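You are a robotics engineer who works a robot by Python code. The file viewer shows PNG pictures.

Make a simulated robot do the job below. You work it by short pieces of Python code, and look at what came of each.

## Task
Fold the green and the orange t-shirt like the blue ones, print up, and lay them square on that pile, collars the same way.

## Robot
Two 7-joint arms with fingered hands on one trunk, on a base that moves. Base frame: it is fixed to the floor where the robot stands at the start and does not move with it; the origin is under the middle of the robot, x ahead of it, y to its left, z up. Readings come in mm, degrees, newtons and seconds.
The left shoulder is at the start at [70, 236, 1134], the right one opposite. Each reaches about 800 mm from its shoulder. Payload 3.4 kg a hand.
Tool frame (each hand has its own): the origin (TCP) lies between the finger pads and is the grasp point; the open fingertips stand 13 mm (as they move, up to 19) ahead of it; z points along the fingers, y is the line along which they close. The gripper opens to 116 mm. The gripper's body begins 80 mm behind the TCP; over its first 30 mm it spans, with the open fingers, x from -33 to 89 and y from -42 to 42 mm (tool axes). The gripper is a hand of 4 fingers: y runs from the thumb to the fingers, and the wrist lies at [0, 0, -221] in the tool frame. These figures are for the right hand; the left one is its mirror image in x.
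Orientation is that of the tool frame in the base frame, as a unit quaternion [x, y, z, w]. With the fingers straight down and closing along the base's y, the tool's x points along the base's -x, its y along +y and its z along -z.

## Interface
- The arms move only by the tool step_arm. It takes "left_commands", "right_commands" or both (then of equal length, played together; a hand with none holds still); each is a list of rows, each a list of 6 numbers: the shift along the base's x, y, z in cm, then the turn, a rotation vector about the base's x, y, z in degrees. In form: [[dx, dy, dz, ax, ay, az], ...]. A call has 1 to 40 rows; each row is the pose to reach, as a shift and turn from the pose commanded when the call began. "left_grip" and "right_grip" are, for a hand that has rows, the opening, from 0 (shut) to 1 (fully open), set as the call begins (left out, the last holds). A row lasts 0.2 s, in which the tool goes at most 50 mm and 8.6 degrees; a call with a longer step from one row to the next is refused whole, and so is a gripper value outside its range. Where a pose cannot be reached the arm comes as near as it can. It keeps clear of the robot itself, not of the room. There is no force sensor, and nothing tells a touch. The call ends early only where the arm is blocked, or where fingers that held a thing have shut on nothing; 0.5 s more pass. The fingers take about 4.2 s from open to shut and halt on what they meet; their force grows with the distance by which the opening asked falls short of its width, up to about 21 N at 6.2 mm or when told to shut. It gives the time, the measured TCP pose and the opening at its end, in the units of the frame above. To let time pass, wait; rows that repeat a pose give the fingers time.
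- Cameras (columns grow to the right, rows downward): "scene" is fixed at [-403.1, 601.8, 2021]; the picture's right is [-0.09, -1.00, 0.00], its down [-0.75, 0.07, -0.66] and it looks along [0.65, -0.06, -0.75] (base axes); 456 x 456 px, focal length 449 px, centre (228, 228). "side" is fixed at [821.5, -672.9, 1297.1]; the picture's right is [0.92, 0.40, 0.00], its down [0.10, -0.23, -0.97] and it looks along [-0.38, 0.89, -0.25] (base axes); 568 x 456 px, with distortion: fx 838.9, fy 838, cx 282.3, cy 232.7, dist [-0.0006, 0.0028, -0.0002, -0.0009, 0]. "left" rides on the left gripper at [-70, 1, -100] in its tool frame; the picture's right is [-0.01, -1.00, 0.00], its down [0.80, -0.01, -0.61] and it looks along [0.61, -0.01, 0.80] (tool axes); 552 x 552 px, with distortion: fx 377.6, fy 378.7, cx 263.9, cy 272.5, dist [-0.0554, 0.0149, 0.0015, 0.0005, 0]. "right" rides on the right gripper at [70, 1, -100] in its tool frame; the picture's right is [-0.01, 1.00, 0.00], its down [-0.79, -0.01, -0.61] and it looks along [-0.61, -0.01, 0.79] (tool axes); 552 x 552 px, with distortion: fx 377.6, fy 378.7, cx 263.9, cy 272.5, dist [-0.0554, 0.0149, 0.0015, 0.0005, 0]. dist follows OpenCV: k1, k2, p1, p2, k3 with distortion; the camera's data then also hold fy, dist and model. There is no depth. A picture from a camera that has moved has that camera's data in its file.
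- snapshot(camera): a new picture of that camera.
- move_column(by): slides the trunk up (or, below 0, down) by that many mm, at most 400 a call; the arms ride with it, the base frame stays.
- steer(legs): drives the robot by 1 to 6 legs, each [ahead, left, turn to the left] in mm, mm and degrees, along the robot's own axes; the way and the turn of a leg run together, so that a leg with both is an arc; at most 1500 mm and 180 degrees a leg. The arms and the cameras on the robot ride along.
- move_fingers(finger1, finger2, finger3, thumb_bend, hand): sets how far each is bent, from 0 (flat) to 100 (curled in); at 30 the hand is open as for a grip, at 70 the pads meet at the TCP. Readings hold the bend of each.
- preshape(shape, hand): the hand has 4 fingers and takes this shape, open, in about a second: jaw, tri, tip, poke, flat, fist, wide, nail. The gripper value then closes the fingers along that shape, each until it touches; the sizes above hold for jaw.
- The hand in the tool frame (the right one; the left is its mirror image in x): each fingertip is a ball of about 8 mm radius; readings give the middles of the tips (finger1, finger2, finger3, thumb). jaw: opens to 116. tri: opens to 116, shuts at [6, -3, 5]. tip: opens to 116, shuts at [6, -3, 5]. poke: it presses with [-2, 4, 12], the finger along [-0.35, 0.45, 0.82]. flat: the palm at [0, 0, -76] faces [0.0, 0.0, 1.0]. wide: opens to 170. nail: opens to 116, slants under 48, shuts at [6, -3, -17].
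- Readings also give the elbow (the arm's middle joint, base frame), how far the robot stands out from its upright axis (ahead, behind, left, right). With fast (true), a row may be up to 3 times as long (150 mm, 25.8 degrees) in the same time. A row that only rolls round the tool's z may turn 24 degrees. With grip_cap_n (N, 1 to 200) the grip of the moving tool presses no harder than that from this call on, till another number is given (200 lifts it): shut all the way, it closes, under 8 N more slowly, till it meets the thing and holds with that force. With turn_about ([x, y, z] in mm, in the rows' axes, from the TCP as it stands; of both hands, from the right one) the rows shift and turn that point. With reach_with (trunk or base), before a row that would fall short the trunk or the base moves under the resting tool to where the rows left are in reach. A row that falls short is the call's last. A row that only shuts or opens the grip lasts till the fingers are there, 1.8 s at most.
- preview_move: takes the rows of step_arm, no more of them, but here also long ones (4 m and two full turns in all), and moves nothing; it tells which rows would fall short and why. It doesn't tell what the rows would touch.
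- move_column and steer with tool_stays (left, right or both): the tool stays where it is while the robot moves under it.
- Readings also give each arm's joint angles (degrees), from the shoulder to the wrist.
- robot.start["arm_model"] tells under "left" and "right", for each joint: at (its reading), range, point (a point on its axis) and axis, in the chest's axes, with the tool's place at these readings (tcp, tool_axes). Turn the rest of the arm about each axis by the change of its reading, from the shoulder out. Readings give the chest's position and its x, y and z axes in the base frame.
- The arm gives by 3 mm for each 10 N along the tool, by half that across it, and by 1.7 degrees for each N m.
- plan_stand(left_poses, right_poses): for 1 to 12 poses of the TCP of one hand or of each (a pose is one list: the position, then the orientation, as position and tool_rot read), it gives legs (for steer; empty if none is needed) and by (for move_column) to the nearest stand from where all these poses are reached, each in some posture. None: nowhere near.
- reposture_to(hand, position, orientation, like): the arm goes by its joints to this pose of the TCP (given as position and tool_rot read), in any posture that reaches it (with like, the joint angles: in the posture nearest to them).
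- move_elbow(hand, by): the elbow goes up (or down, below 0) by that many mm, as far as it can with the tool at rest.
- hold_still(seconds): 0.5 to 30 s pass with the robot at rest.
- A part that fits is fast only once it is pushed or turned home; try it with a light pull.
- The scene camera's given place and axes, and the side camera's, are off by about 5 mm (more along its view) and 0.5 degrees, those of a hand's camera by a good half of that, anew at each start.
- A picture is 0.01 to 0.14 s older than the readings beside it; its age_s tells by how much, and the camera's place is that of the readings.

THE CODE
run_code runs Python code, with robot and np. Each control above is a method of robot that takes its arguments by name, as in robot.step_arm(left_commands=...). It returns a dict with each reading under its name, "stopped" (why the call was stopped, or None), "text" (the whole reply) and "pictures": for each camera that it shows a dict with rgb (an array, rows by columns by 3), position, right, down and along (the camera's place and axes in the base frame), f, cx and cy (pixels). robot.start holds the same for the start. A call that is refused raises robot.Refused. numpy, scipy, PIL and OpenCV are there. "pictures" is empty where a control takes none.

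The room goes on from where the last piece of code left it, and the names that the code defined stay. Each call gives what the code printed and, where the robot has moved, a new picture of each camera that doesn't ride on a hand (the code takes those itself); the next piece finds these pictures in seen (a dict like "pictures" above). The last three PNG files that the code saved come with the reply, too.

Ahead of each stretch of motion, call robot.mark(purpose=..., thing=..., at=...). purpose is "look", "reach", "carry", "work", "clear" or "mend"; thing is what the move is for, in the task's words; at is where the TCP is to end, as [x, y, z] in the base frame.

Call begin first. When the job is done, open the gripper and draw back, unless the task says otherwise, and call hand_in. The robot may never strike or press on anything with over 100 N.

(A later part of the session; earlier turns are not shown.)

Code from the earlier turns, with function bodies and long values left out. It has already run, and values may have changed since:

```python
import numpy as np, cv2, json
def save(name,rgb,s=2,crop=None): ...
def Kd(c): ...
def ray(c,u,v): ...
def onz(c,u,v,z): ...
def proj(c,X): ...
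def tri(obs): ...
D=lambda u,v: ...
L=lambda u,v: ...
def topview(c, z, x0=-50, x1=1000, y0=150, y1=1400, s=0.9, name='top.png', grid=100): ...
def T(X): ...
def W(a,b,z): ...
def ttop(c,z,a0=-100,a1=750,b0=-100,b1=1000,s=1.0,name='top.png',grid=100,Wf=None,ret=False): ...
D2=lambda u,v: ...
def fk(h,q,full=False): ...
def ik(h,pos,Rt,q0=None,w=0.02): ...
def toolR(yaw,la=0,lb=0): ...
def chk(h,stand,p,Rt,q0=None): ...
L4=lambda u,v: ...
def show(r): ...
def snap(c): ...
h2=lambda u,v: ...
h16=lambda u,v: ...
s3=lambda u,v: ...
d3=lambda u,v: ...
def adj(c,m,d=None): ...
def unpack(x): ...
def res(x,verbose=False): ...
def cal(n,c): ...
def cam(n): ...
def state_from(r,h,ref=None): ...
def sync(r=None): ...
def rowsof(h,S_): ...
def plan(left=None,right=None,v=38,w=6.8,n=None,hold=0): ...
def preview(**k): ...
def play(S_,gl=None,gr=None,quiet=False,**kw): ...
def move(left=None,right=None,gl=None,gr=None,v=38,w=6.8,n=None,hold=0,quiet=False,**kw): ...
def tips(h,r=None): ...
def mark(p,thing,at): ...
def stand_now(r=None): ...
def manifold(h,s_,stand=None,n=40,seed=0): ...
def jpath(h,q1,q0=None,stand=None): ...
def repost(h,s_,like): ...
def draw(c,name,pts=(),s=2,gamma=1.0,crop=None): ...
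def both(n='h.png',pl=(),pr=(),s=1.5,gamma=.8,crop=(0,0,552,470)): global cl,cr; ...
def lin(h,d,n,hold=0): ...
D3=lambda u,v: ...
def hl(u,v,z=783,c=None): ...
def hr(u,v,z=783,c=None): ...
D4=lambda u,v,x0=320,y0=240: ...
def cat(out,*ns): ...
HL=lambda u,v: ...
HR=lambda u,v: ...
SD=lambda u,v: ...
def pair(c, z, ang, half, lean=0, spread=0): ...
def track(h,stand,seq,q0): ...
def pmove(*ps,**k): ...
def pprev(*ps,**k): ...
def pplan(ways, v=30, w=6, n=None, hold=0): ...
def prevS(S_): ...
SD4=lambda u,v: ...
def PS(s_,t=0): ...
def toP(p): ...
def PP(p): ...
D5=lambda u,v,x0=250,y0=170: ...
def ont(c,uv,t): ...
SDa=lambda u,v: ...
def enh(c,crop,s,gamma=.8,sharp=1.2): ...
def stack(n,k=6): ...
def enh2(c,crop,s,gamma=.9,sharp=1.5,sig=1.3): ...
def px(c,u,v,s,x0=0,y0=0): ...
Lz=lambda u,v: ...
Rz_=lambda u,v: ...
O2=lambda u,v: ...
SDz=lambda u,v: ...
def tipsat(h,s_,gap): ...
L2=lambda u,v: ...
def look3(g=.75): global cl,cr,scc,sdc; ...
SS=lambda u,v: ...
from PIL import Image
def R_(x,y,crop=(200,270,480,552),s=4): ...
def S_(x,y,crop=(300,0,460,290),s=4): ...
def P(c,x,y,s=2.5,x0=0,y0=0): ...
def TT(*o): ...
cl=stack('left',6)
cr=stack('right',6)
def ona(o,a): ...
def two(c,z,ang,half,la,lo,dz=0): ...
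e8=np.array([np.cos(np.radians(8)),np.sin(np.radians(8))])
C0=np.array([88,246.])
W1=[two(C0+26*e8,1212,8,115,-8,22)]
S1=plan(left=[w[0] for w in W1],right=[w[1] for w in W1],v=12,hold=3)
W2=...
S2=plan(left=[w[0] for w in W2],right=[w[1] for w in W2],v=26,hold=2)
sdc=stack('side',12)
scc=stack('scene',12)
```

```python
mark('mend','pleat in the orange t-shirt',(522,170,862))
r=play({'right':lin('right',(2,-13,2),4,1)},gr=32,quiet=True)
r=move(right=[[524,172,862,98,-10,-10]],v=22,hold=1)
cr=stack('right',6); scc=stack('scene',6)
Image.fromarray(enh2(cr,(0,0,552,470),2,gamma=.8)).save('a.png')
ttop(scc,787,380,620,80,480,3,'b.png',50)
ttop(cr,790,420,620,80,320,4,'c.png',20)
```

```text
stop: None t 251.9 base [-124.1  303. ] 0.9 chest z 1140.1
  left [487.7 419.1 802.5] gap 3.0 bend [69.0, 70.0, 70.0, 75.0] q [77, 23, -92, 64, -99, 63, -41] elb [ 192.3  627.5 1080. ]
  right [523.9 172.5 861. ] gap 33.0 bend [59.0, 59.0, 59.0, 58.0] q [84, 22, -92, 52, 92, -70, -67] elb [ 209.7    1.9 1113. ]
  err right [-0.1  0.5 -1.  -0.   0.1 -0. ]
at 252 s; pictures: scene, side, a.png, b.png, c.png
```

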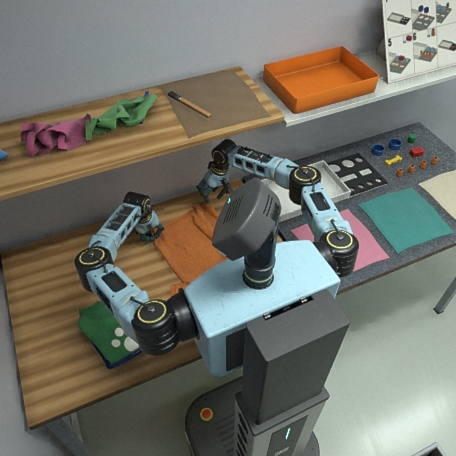

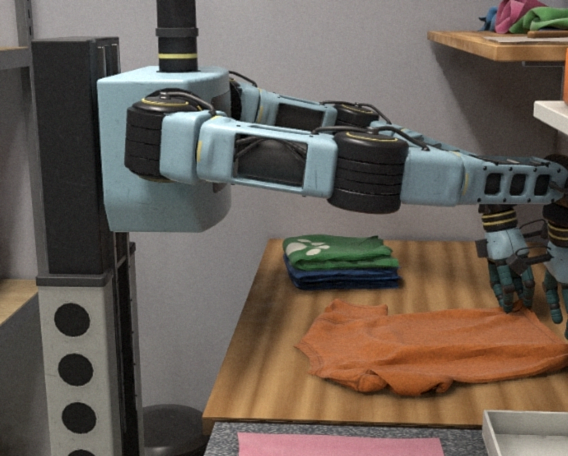

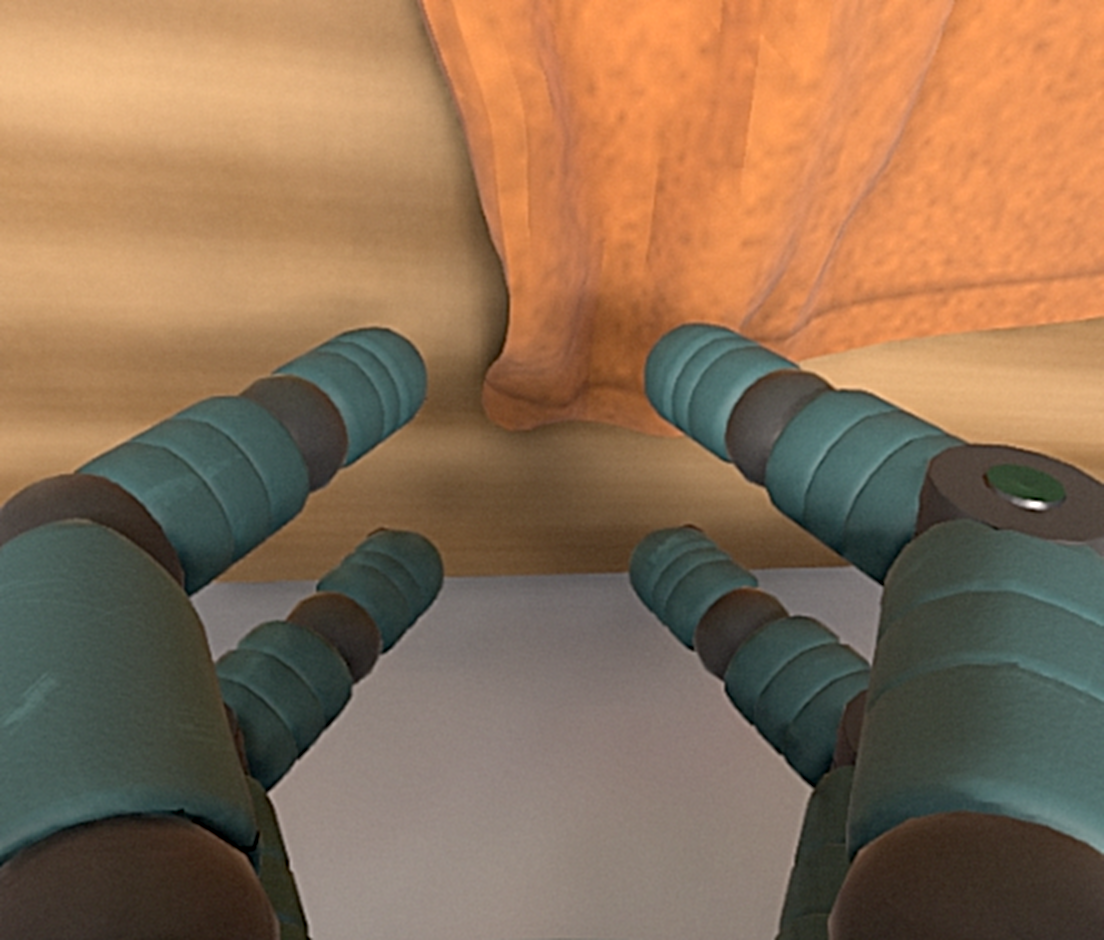

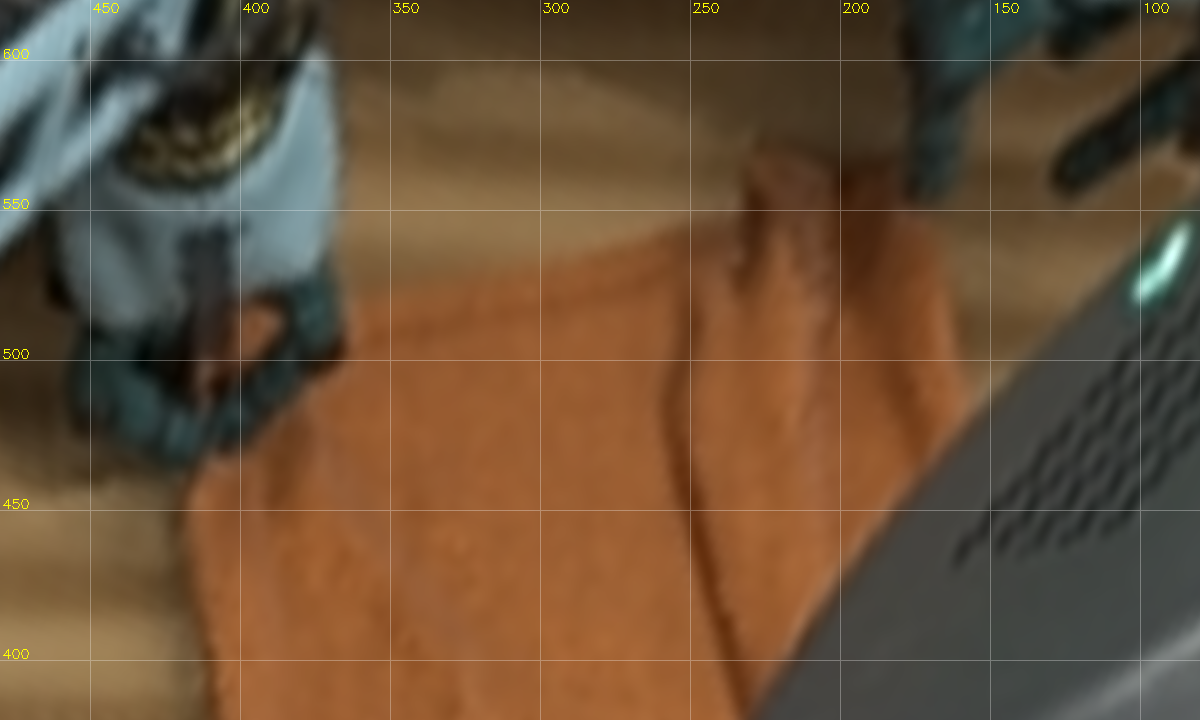

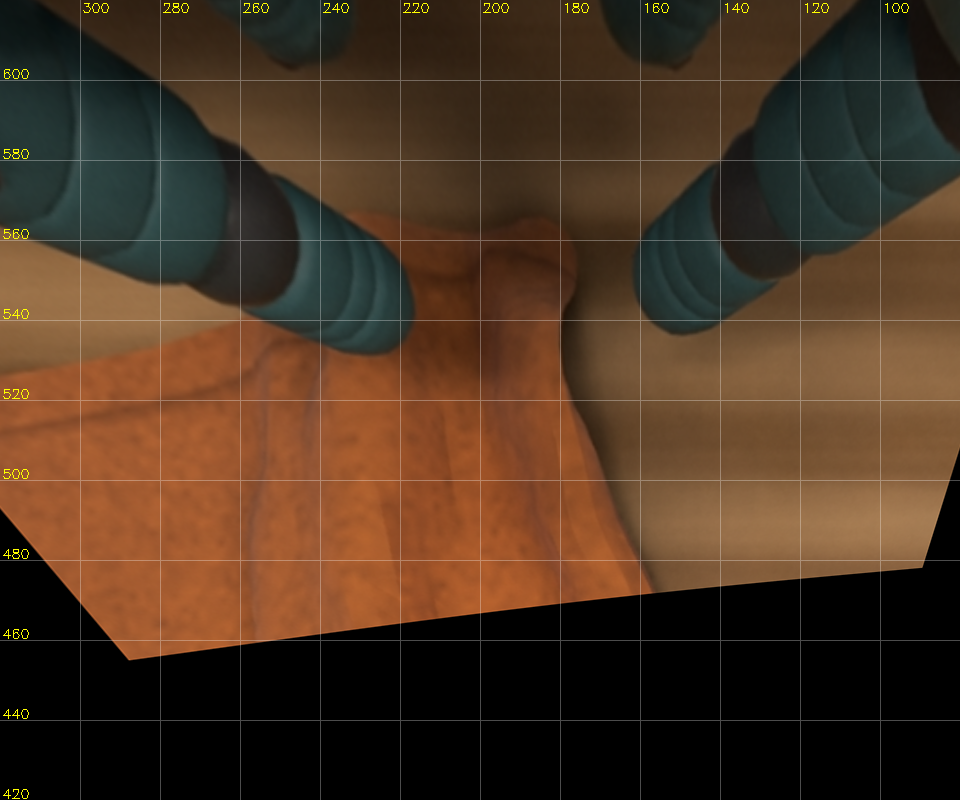

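```python
g=[528,184,798.5,95,-8,-8]
print(tipsat('right',g,24))
mark('reach','hem corner of the orange t-shirt',g[:3])
S=plan(right=[[527,182,822,96,-8,-8],g],v=20); prevS(S)
r=play(S,gr=24,quiet=True)
print(tips('right'))
r=play({'right':lin('right',(0,-1,0),4,3)},gr=0)
both()
```

```text
[[508.  203.  793.3]
 [545.5 205.9 799. ]
 [549.3 166.4 793.9]
 [511.9 163.5 788.2]]
4 rows: ['every row is in reach']
[[508.2 202.6 794.5]
 [545.4 206.3 799.8]
 [548.9 166.2 796. ]
 [513.  163.5 790.1]]
stop: None t 256.6 base [-124.1  303. ] 0.9 chest z 1140.2
  left [487.4 419.2 802.6] gap 3.0 bend [69.0, 70.0, 70.0, 75.0] q [77, 23, -92, 64, -99, 63, -41] elb [ 192.3  627.5 1080. ]
  right [528.  184.5 798.4] gap 0.0 bend [70.0, 71.0, 68.0, 70.0] q [78, 11, -92, 34, 90, -67, -71] elb [ 213.4   53.4 1082. ]
  err right [ 0.   1.5 -0.1 -0.3 -0.   0.1]
at 257 s; pictures: scene, side, h.png
```

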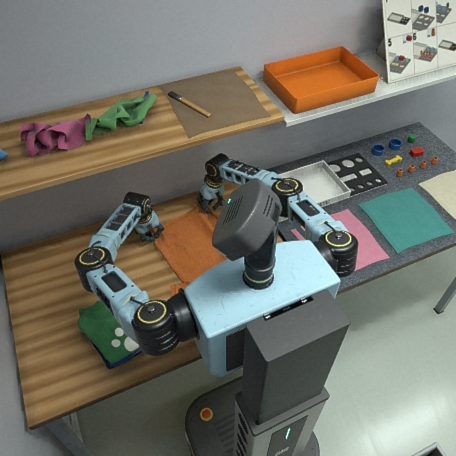

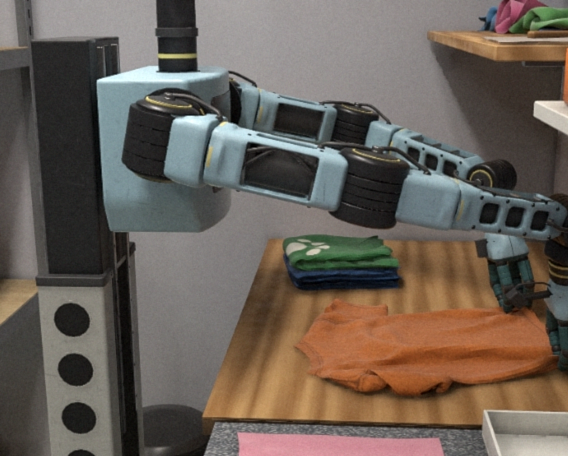

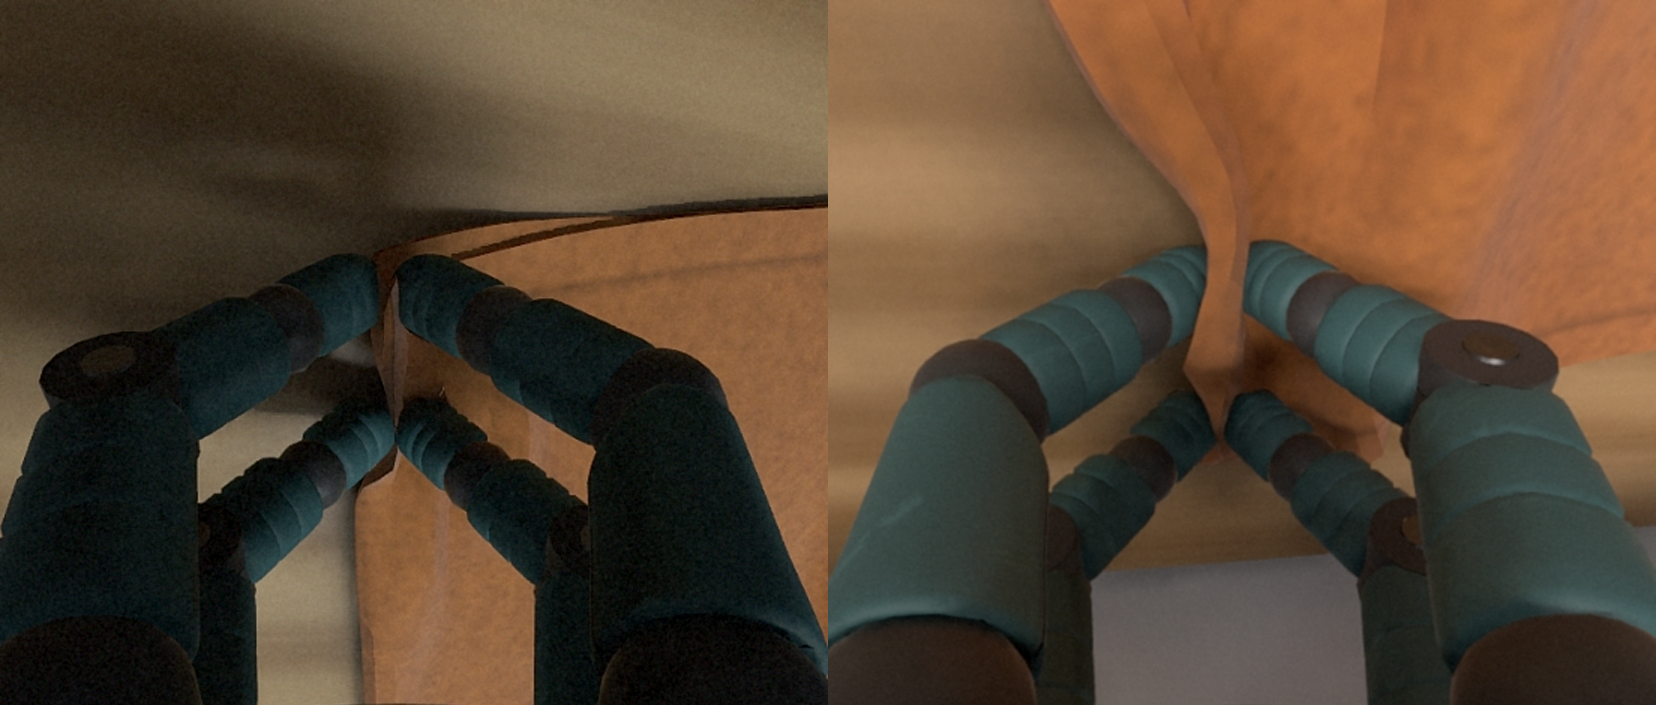

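```python
mark('work','orange t-shirt',(520,166,840))
r=move(left=[[485,422,820,98,-12,10],[476,440,842,99,-12,14]],right=[[526,182,818,96,-9,-10],[519,167,842,98,-10,-14]],v=9,hold=2)
look3()
ttop(stack('scene',6),800,330,620,80,480,3,'b.png',50)
save('sd.png',sdc['rgb'],4,(280,260,568,420))
```

```text
stop: None t 258.6 base [-124.1  303. ] 0.9 chest z 1140.1
  left [476.  440.3 841.3] gap 3.0 bend [69.0, 70.0, 70.0, 75.0] q [79, 32, -88, 72, -95, 65, -42] elb [ 178.9  665.8 1093. ]
  right [518.7 168.1 841.4] gap 0.0 bend [69.0, 70.0, 68.0, 70.0] q [80, 25, -88, 54, 91, -67, -69] elb [ 202.3  -13.6 1096. ]
  err left [ 0.   0.3 -0.7 -0.3  0.2 -0.1]
  err right [-0.3  1.1 -0.6 -0.1 -0.1 -0.1]
at 259 s; pictures: scene, side, h.png, b.png, sd.png
```

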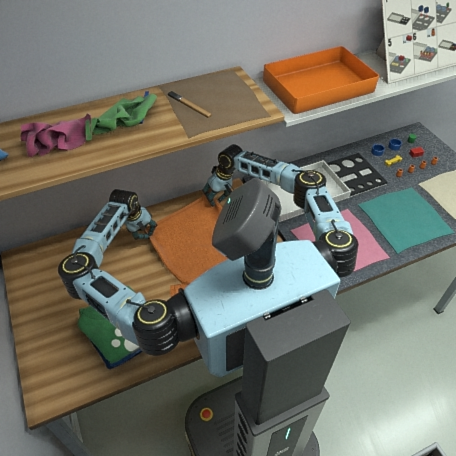

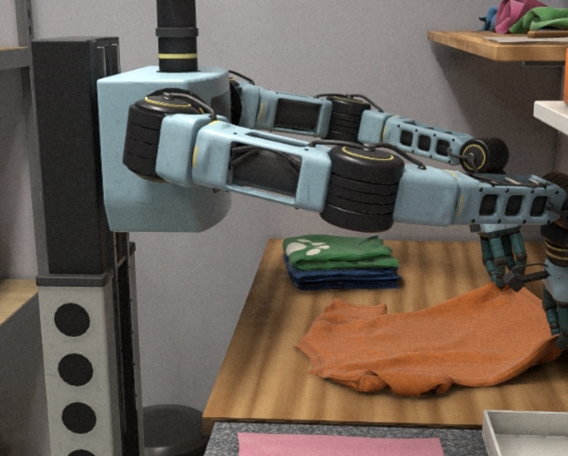

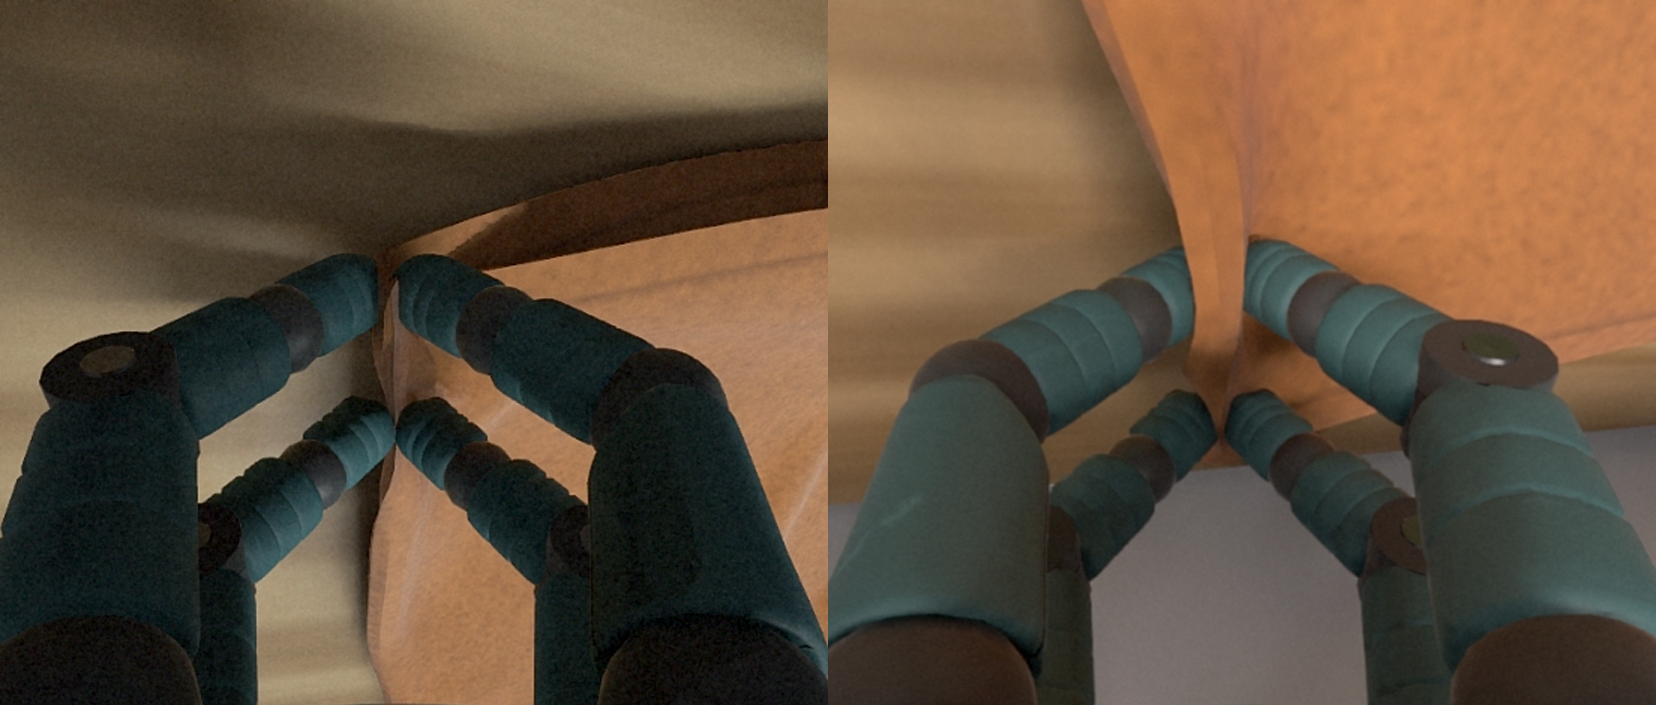

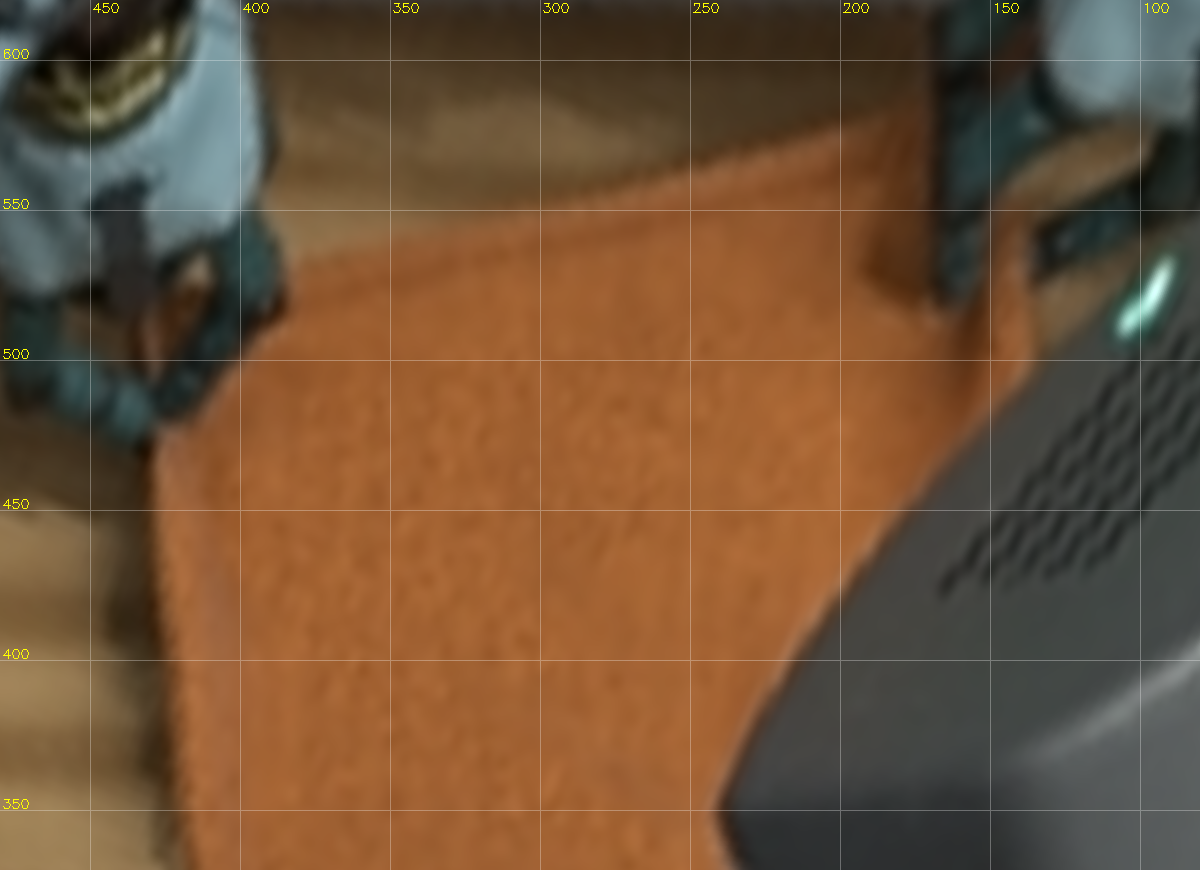

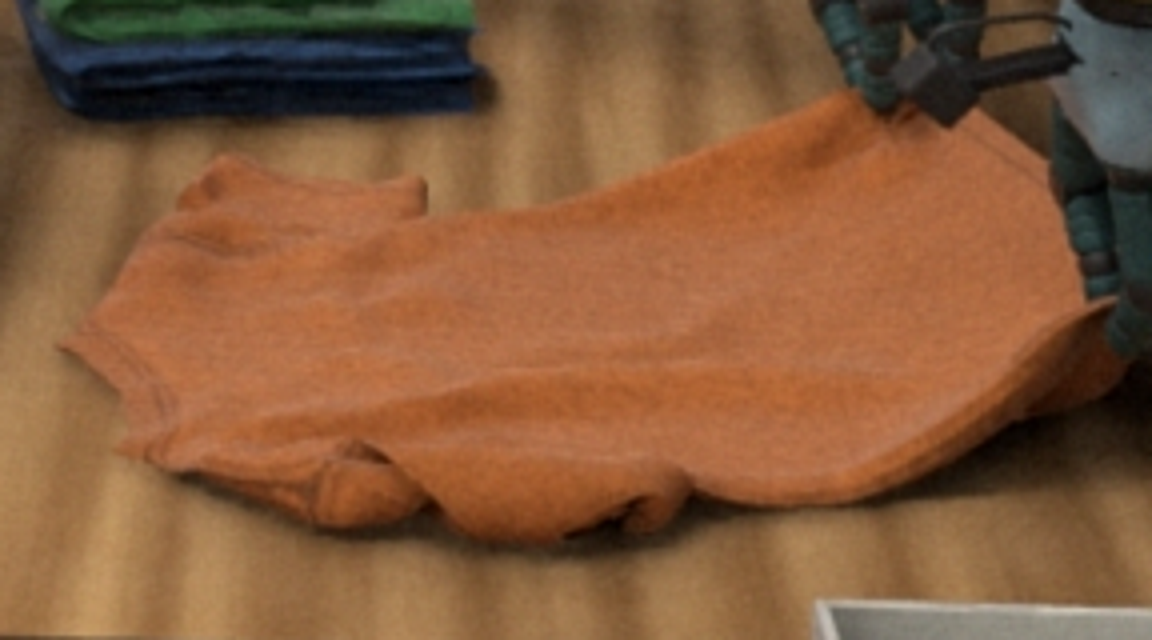

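```python
mark('carry','orange t-shirt',(527,162,803))
S=plan(left=[[481,444,803,100,-10,10]],right=[[527,163,803,100,-11,-10]],v=11,hold=1); prevS(S)
r=play(S,quiet=True)
mark('clear','orange t-shirt',(515,135,850))
r=play({'left':lin('left',(-3,15,1),4,1),'right':lin('right',(3,-15,1),4,1)},gl=26,gr=26,quiet=True)
r=move(left=[[472,474,812,100,-10,10],[455,478,880,100,-8,8]],right=[[528,133,812,100,-11,-10],[505,125,880,100,-8,-8]],v=24)
look3()
ttop(stack('scene',6),787,200,620,80,520,2.5,'b.png',50)
save('sd.png',sdc['rgb'],4,(280,260,568,420))
```

```text
6 rows: ['every row is in reach']
stop: None t 264.2 base [-124.2  303. ] 0.9 chest z 1141.4
  left [454.  478.  879.6] gap 27.0 bend [61.0, 61.0, 61.0, 61.0] q [84, 36, -88, 78, -94, 76, -39] elb [ 171.7  685.1 1116. ]
  right [504.1 125.6 878.6] gap 26.1 bend [61.0, 61.0, 61.0, 61.0] q [86, 31, -91, 61, 91, -74, -68] elb [ 195.9  -38.9 1123. ]
  err left [-1.  -0.  -0.4 -0.1  0.1 -0. ]
  err right [-0.9  0.6 -1.4 -0.3 -0.2  0.1]
at 264 s; pictures: scene, side, h.png, b.png, sd.png
```

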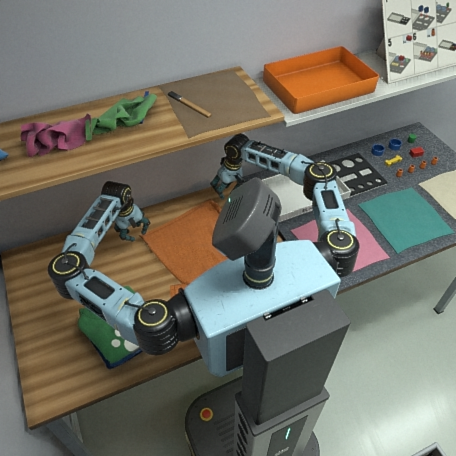

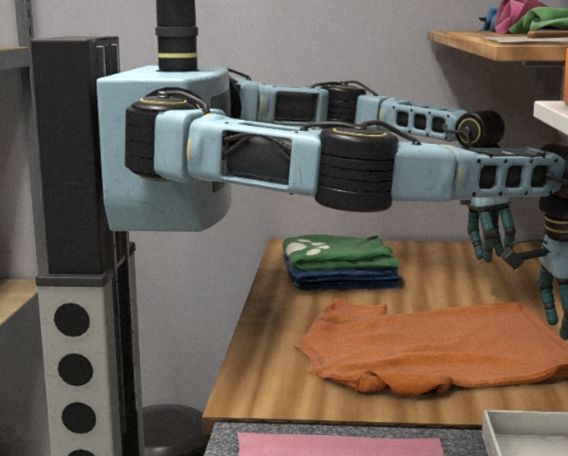

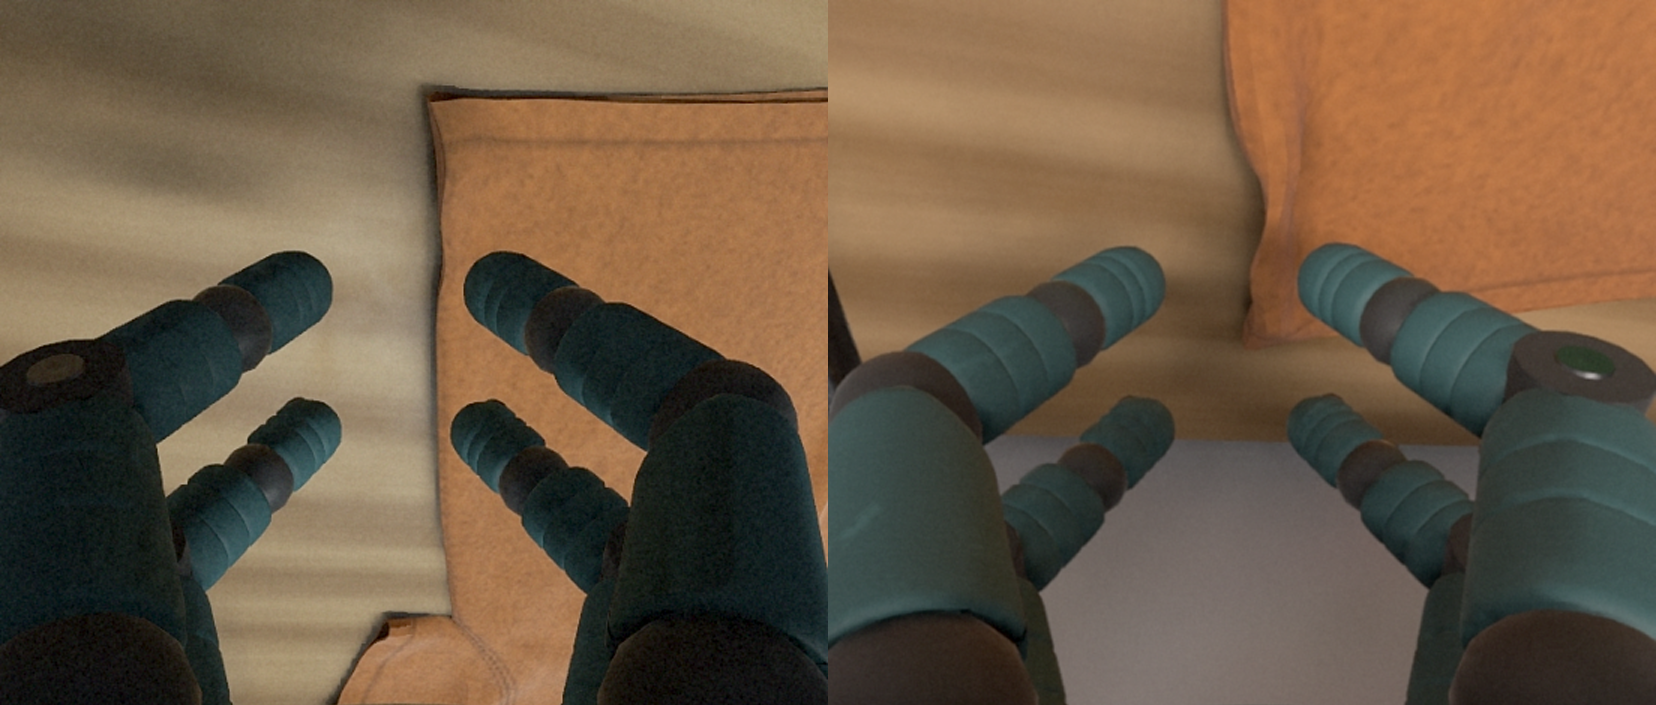

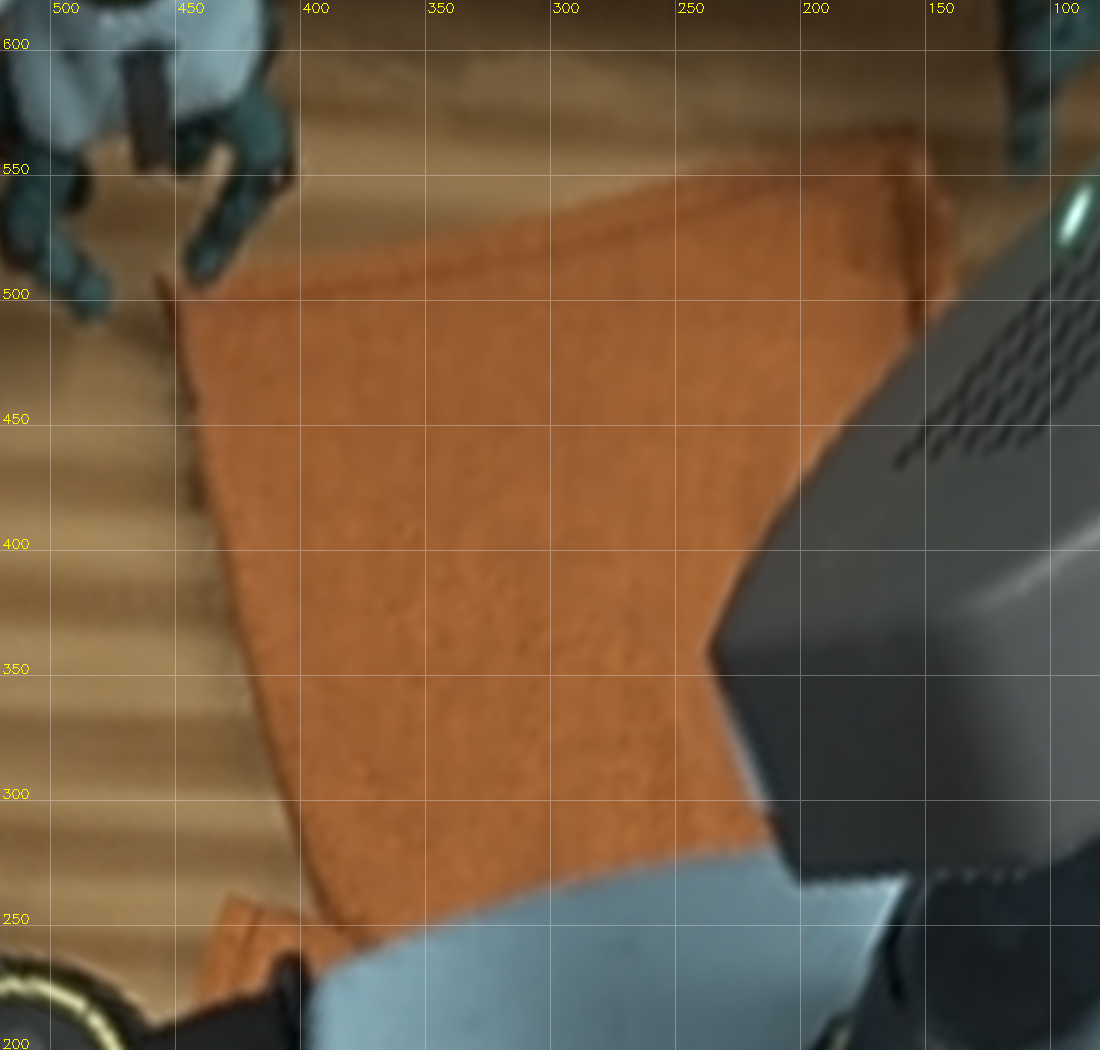

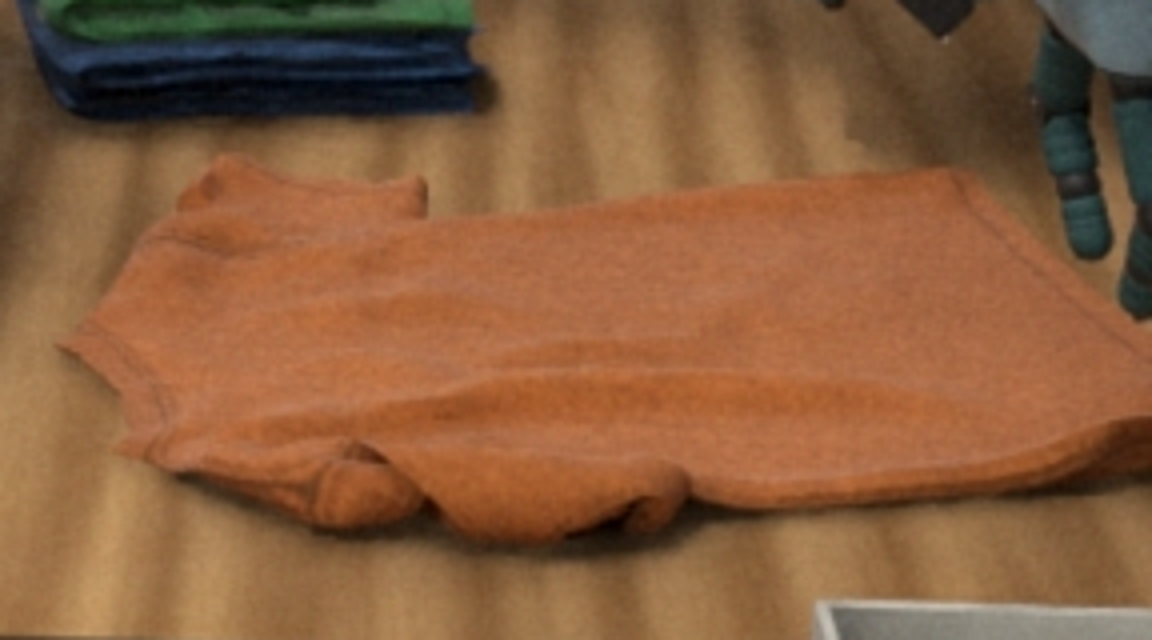

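```python
print('L hem',hl(430,97,783),'R hem',hr(1245,347,786), 'L armpit',hl(452,618,783))
mark('reach','sleeves of the orange t-shirt',(275,85,900))
S=plan(left=[[225,440,905,105,0,4]],right=[[280,80,905,104,0,-6]],v=36,hold=1); prevS(S)
r=play(S,gl=40,gr=44)
cl=stack('left',6); cr=stack('right',6)
Image.fromarray(enh2(cl,(0,0,552,470),2,gamma=.8)).save('a.png')
Image.fromarray(enh2(cr,(0,0,552,470),2,gamma=.9)).save('b.png')
```

```text
L hem [508.4 459.8 783. ] R hem [570.9 156.7 786. ] L armpit [261.  395.5 783. ]
9 rows: ['every row is in reach']
stop: None t 267.3 base [-124.2  303. ] 0.9 chest z 1139.6
  left [224.7 440.4 903.9] gap 40.3 bend [56.0, 56.0, 56.0, 56.0] q [87, 52, -89, 130, -92, 86, 2] elb [ 125.2  744.1 1129. ]
  right [280.2  81.1 904.1] gap 43.5 bend [55.0, 55.0, 55.0, 55.0] q [89, 69, -91, 122, 92, -83, -50] elb [  75.1 -171.1 1136. ]
  err left [-0.3  0.4 -1.1  0.1  0.1 -0.1]
  err right [ 0.2  1.1 -0.9 -0.3 -0.2 -0.2]
at 267 s; pictures: scene, side, a.png, b.png
```

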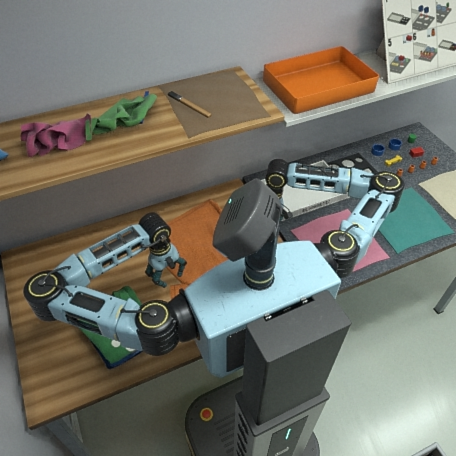

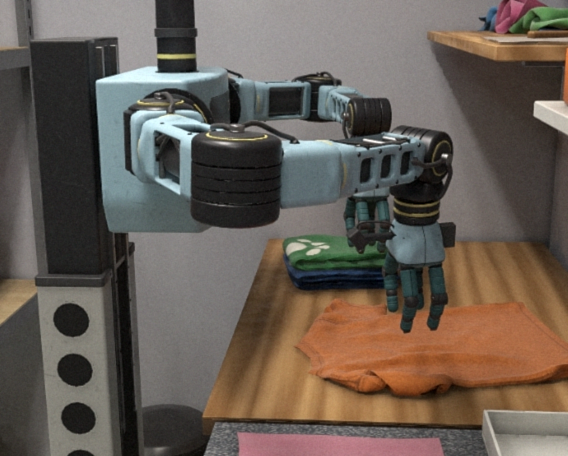

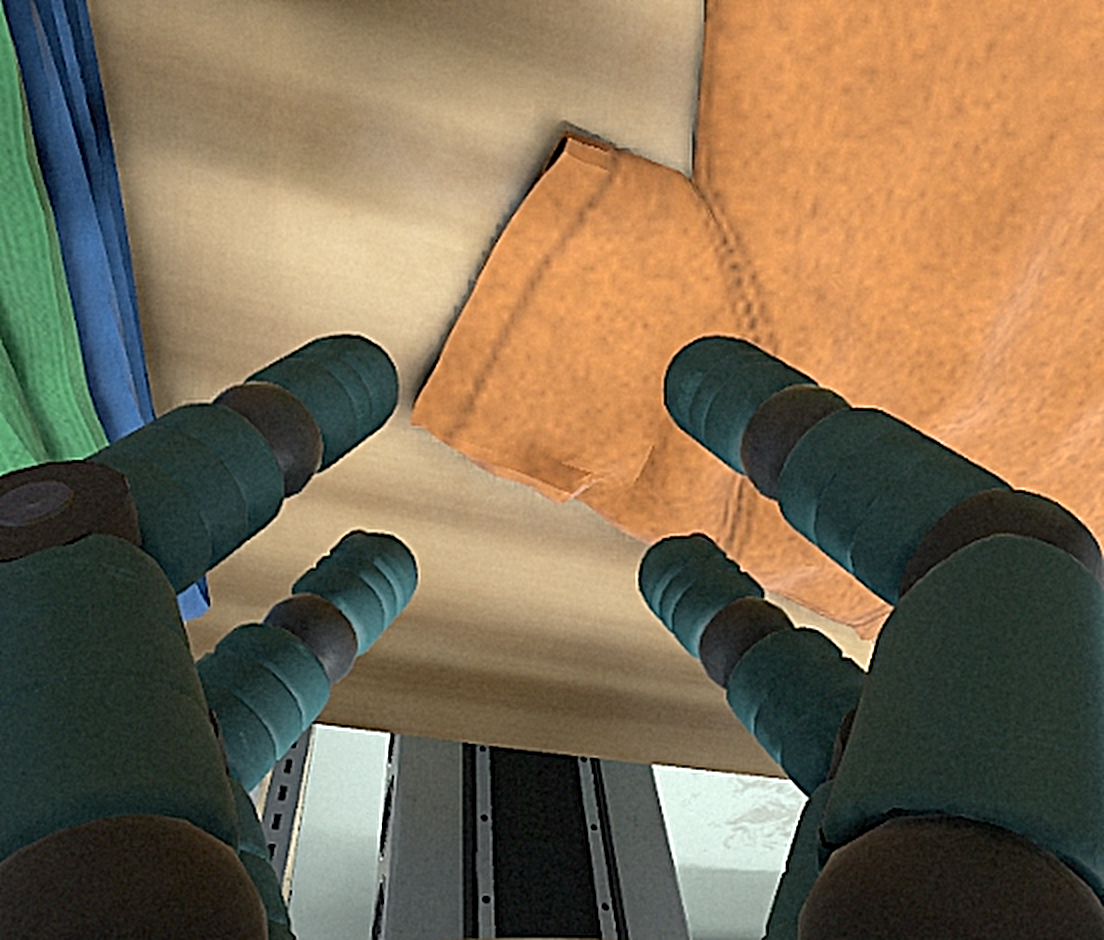

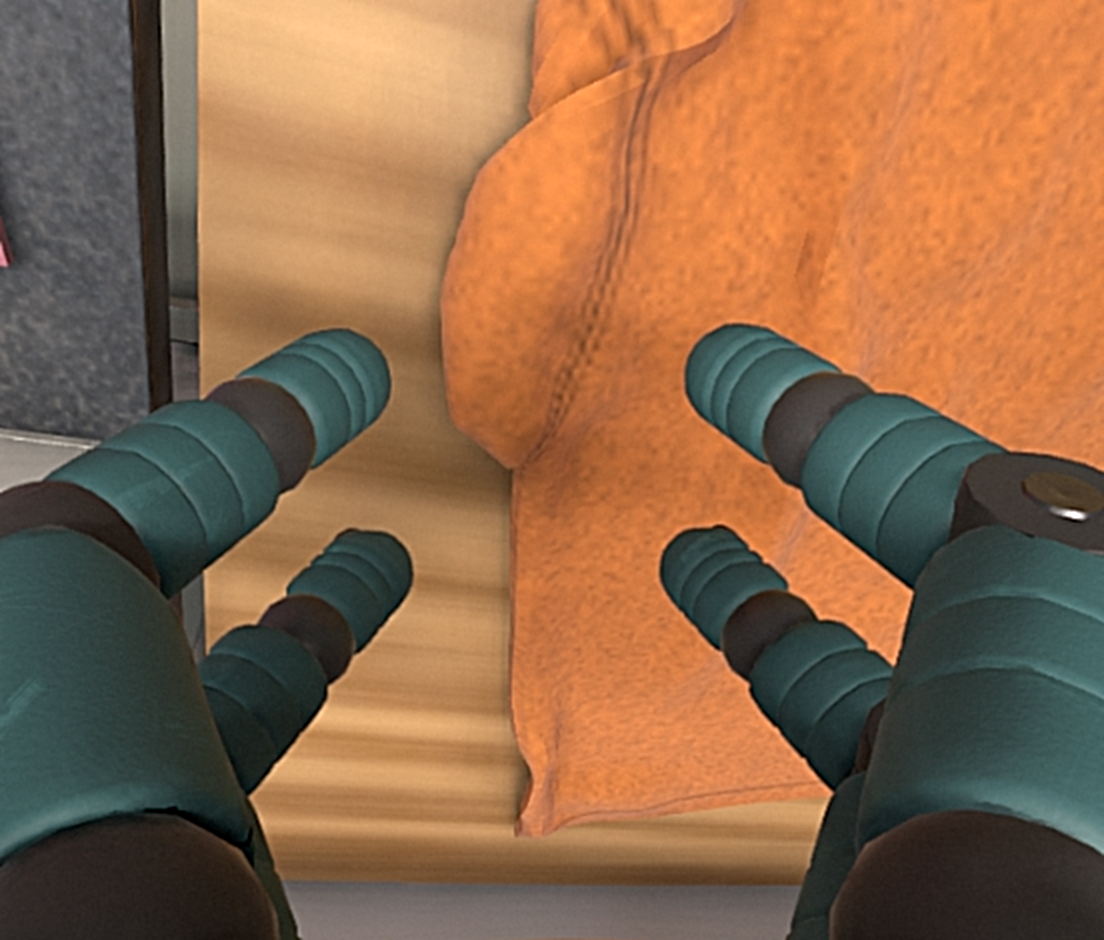

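```python
ttop(cl,784,80,330,200,540,3.5,'a.png',20)
ttop(cr,797,180,420,0,260,4.5,'b.png',20)
sdc=stack('side',12)
Image.fromarray(enh2(sdc,(330,360,470,405),10,gamma=.7)).save('c.png')
for n,(x,y) in dict(cuff_low=(568,135),cuff_top=(413,424),armpit=(695,180),shoulder=(725,545),neckL=(870,640)).items():
    print(n,T(onz(*P(cl,x,y,2),784)).round())
```

```text
cuff_low [261. 432. 784.]
cuff_top [168. 455. 784.]
armpit [260. 394. 784.]
shoulder [144. 332. 784.]
neckL [110. 246. 784.]
at 267 s; pictures: a.png, b.png, c.png
```

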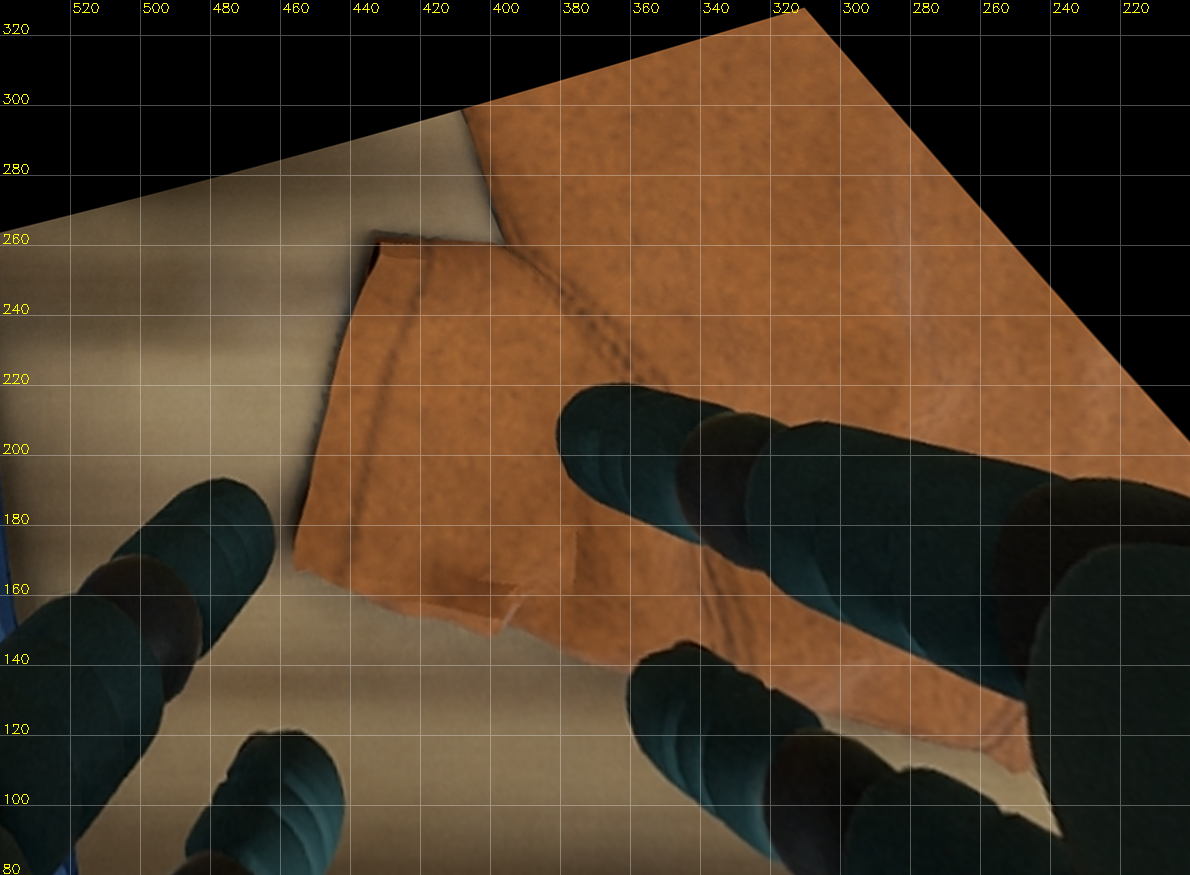

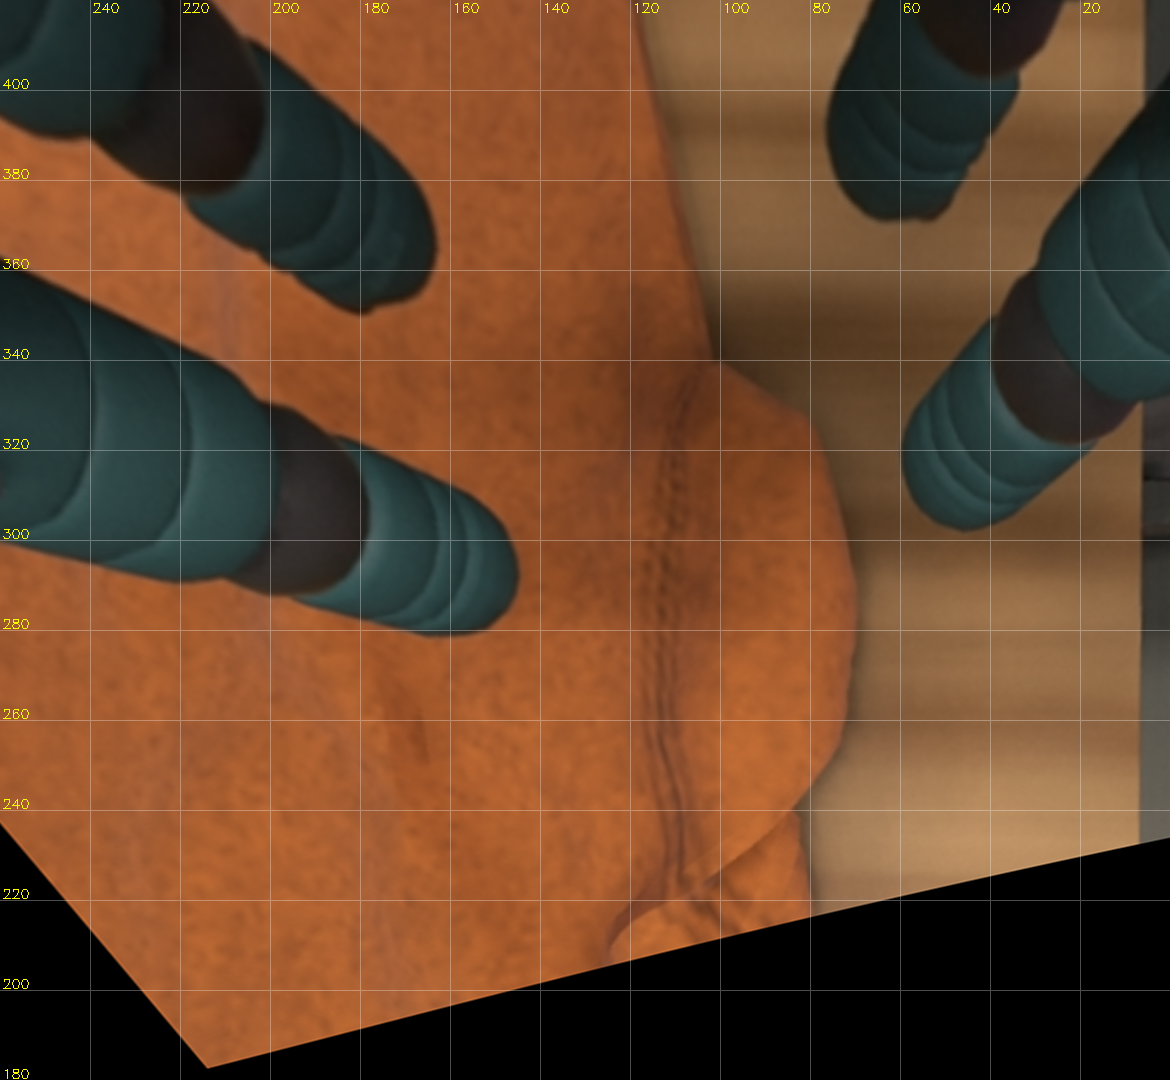

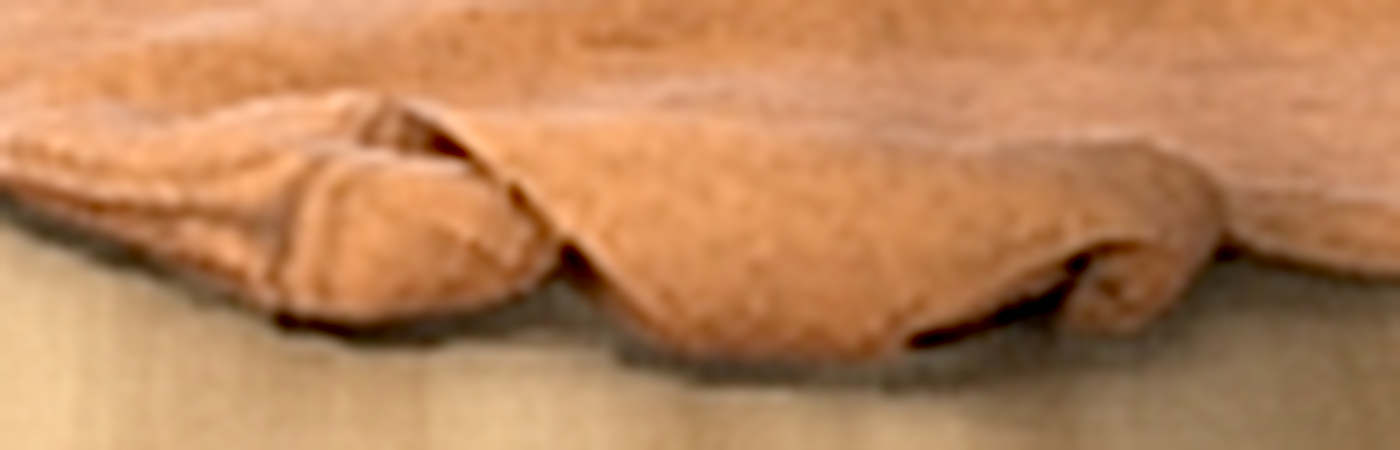

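```python
g=[276,85,796.5,92,0,-8]
print(tipsat('right',g,22))
mark('reach','right sleeve of the orange t-shirt',g[:3])
r=move(right=[[277,82,830,94,0,-8],g],v=24,gr=22,quiet=True)
print(tips('right'))
r=play({'right':lin('right',(0,2,0),4,3)},gr=0,quiet=True)
both()
mark('work','right sleeve of the orange t-shirt',(275,103,885))
r=move(right=[[276,88,808,92,0,-6],[275,92,850,92,0,6],[274,106,888,92,0,18]],v=16,hold=3)
sdc=stack('side',4); cr=stack('right',4)
save('sd.png',sdc['rgb'],5,(280,260,520,420))
Image.fromarray(enh2(cr,(0,0,552,470),2,gamma=.9)).save('b.png')
```

```text
[[256.3 103.8 794.1]
 [294.3 105.2 794.3]
 [295.7  67.5 789. ]
 [257.7  66.2 788.8]]
[[256.4 105.9 794.9]
 [294.2 105.9 793.3]
 [295.4  68.3 788.6]
 [258.4  67.4 788.8]]
stop: None t 274.0 base [-124.1  303. ] 0.9 chest z 1141.0
  left [224.6 440.6 903.8] gap 40.3 bend [56.0, 56.0, 56.0, 56.0] q [86, 52, -90, 130, -92, 86, 2] elb [ 125.2  744.1 1130. ]
  right [274.1 107.  887.3] gap 0.0 bend [69.0, 68.0, 71.0, 70.0] q [91, 47, -99, 119, 81, -99, -19] elb [ 155.7 -104.4 1141. ]
  err right [ 0.1  1.  -0.7 -0.1 -0.3 -0.2]
at 274 s; pictures: scene, side, h.png, sd.png, b.png
```

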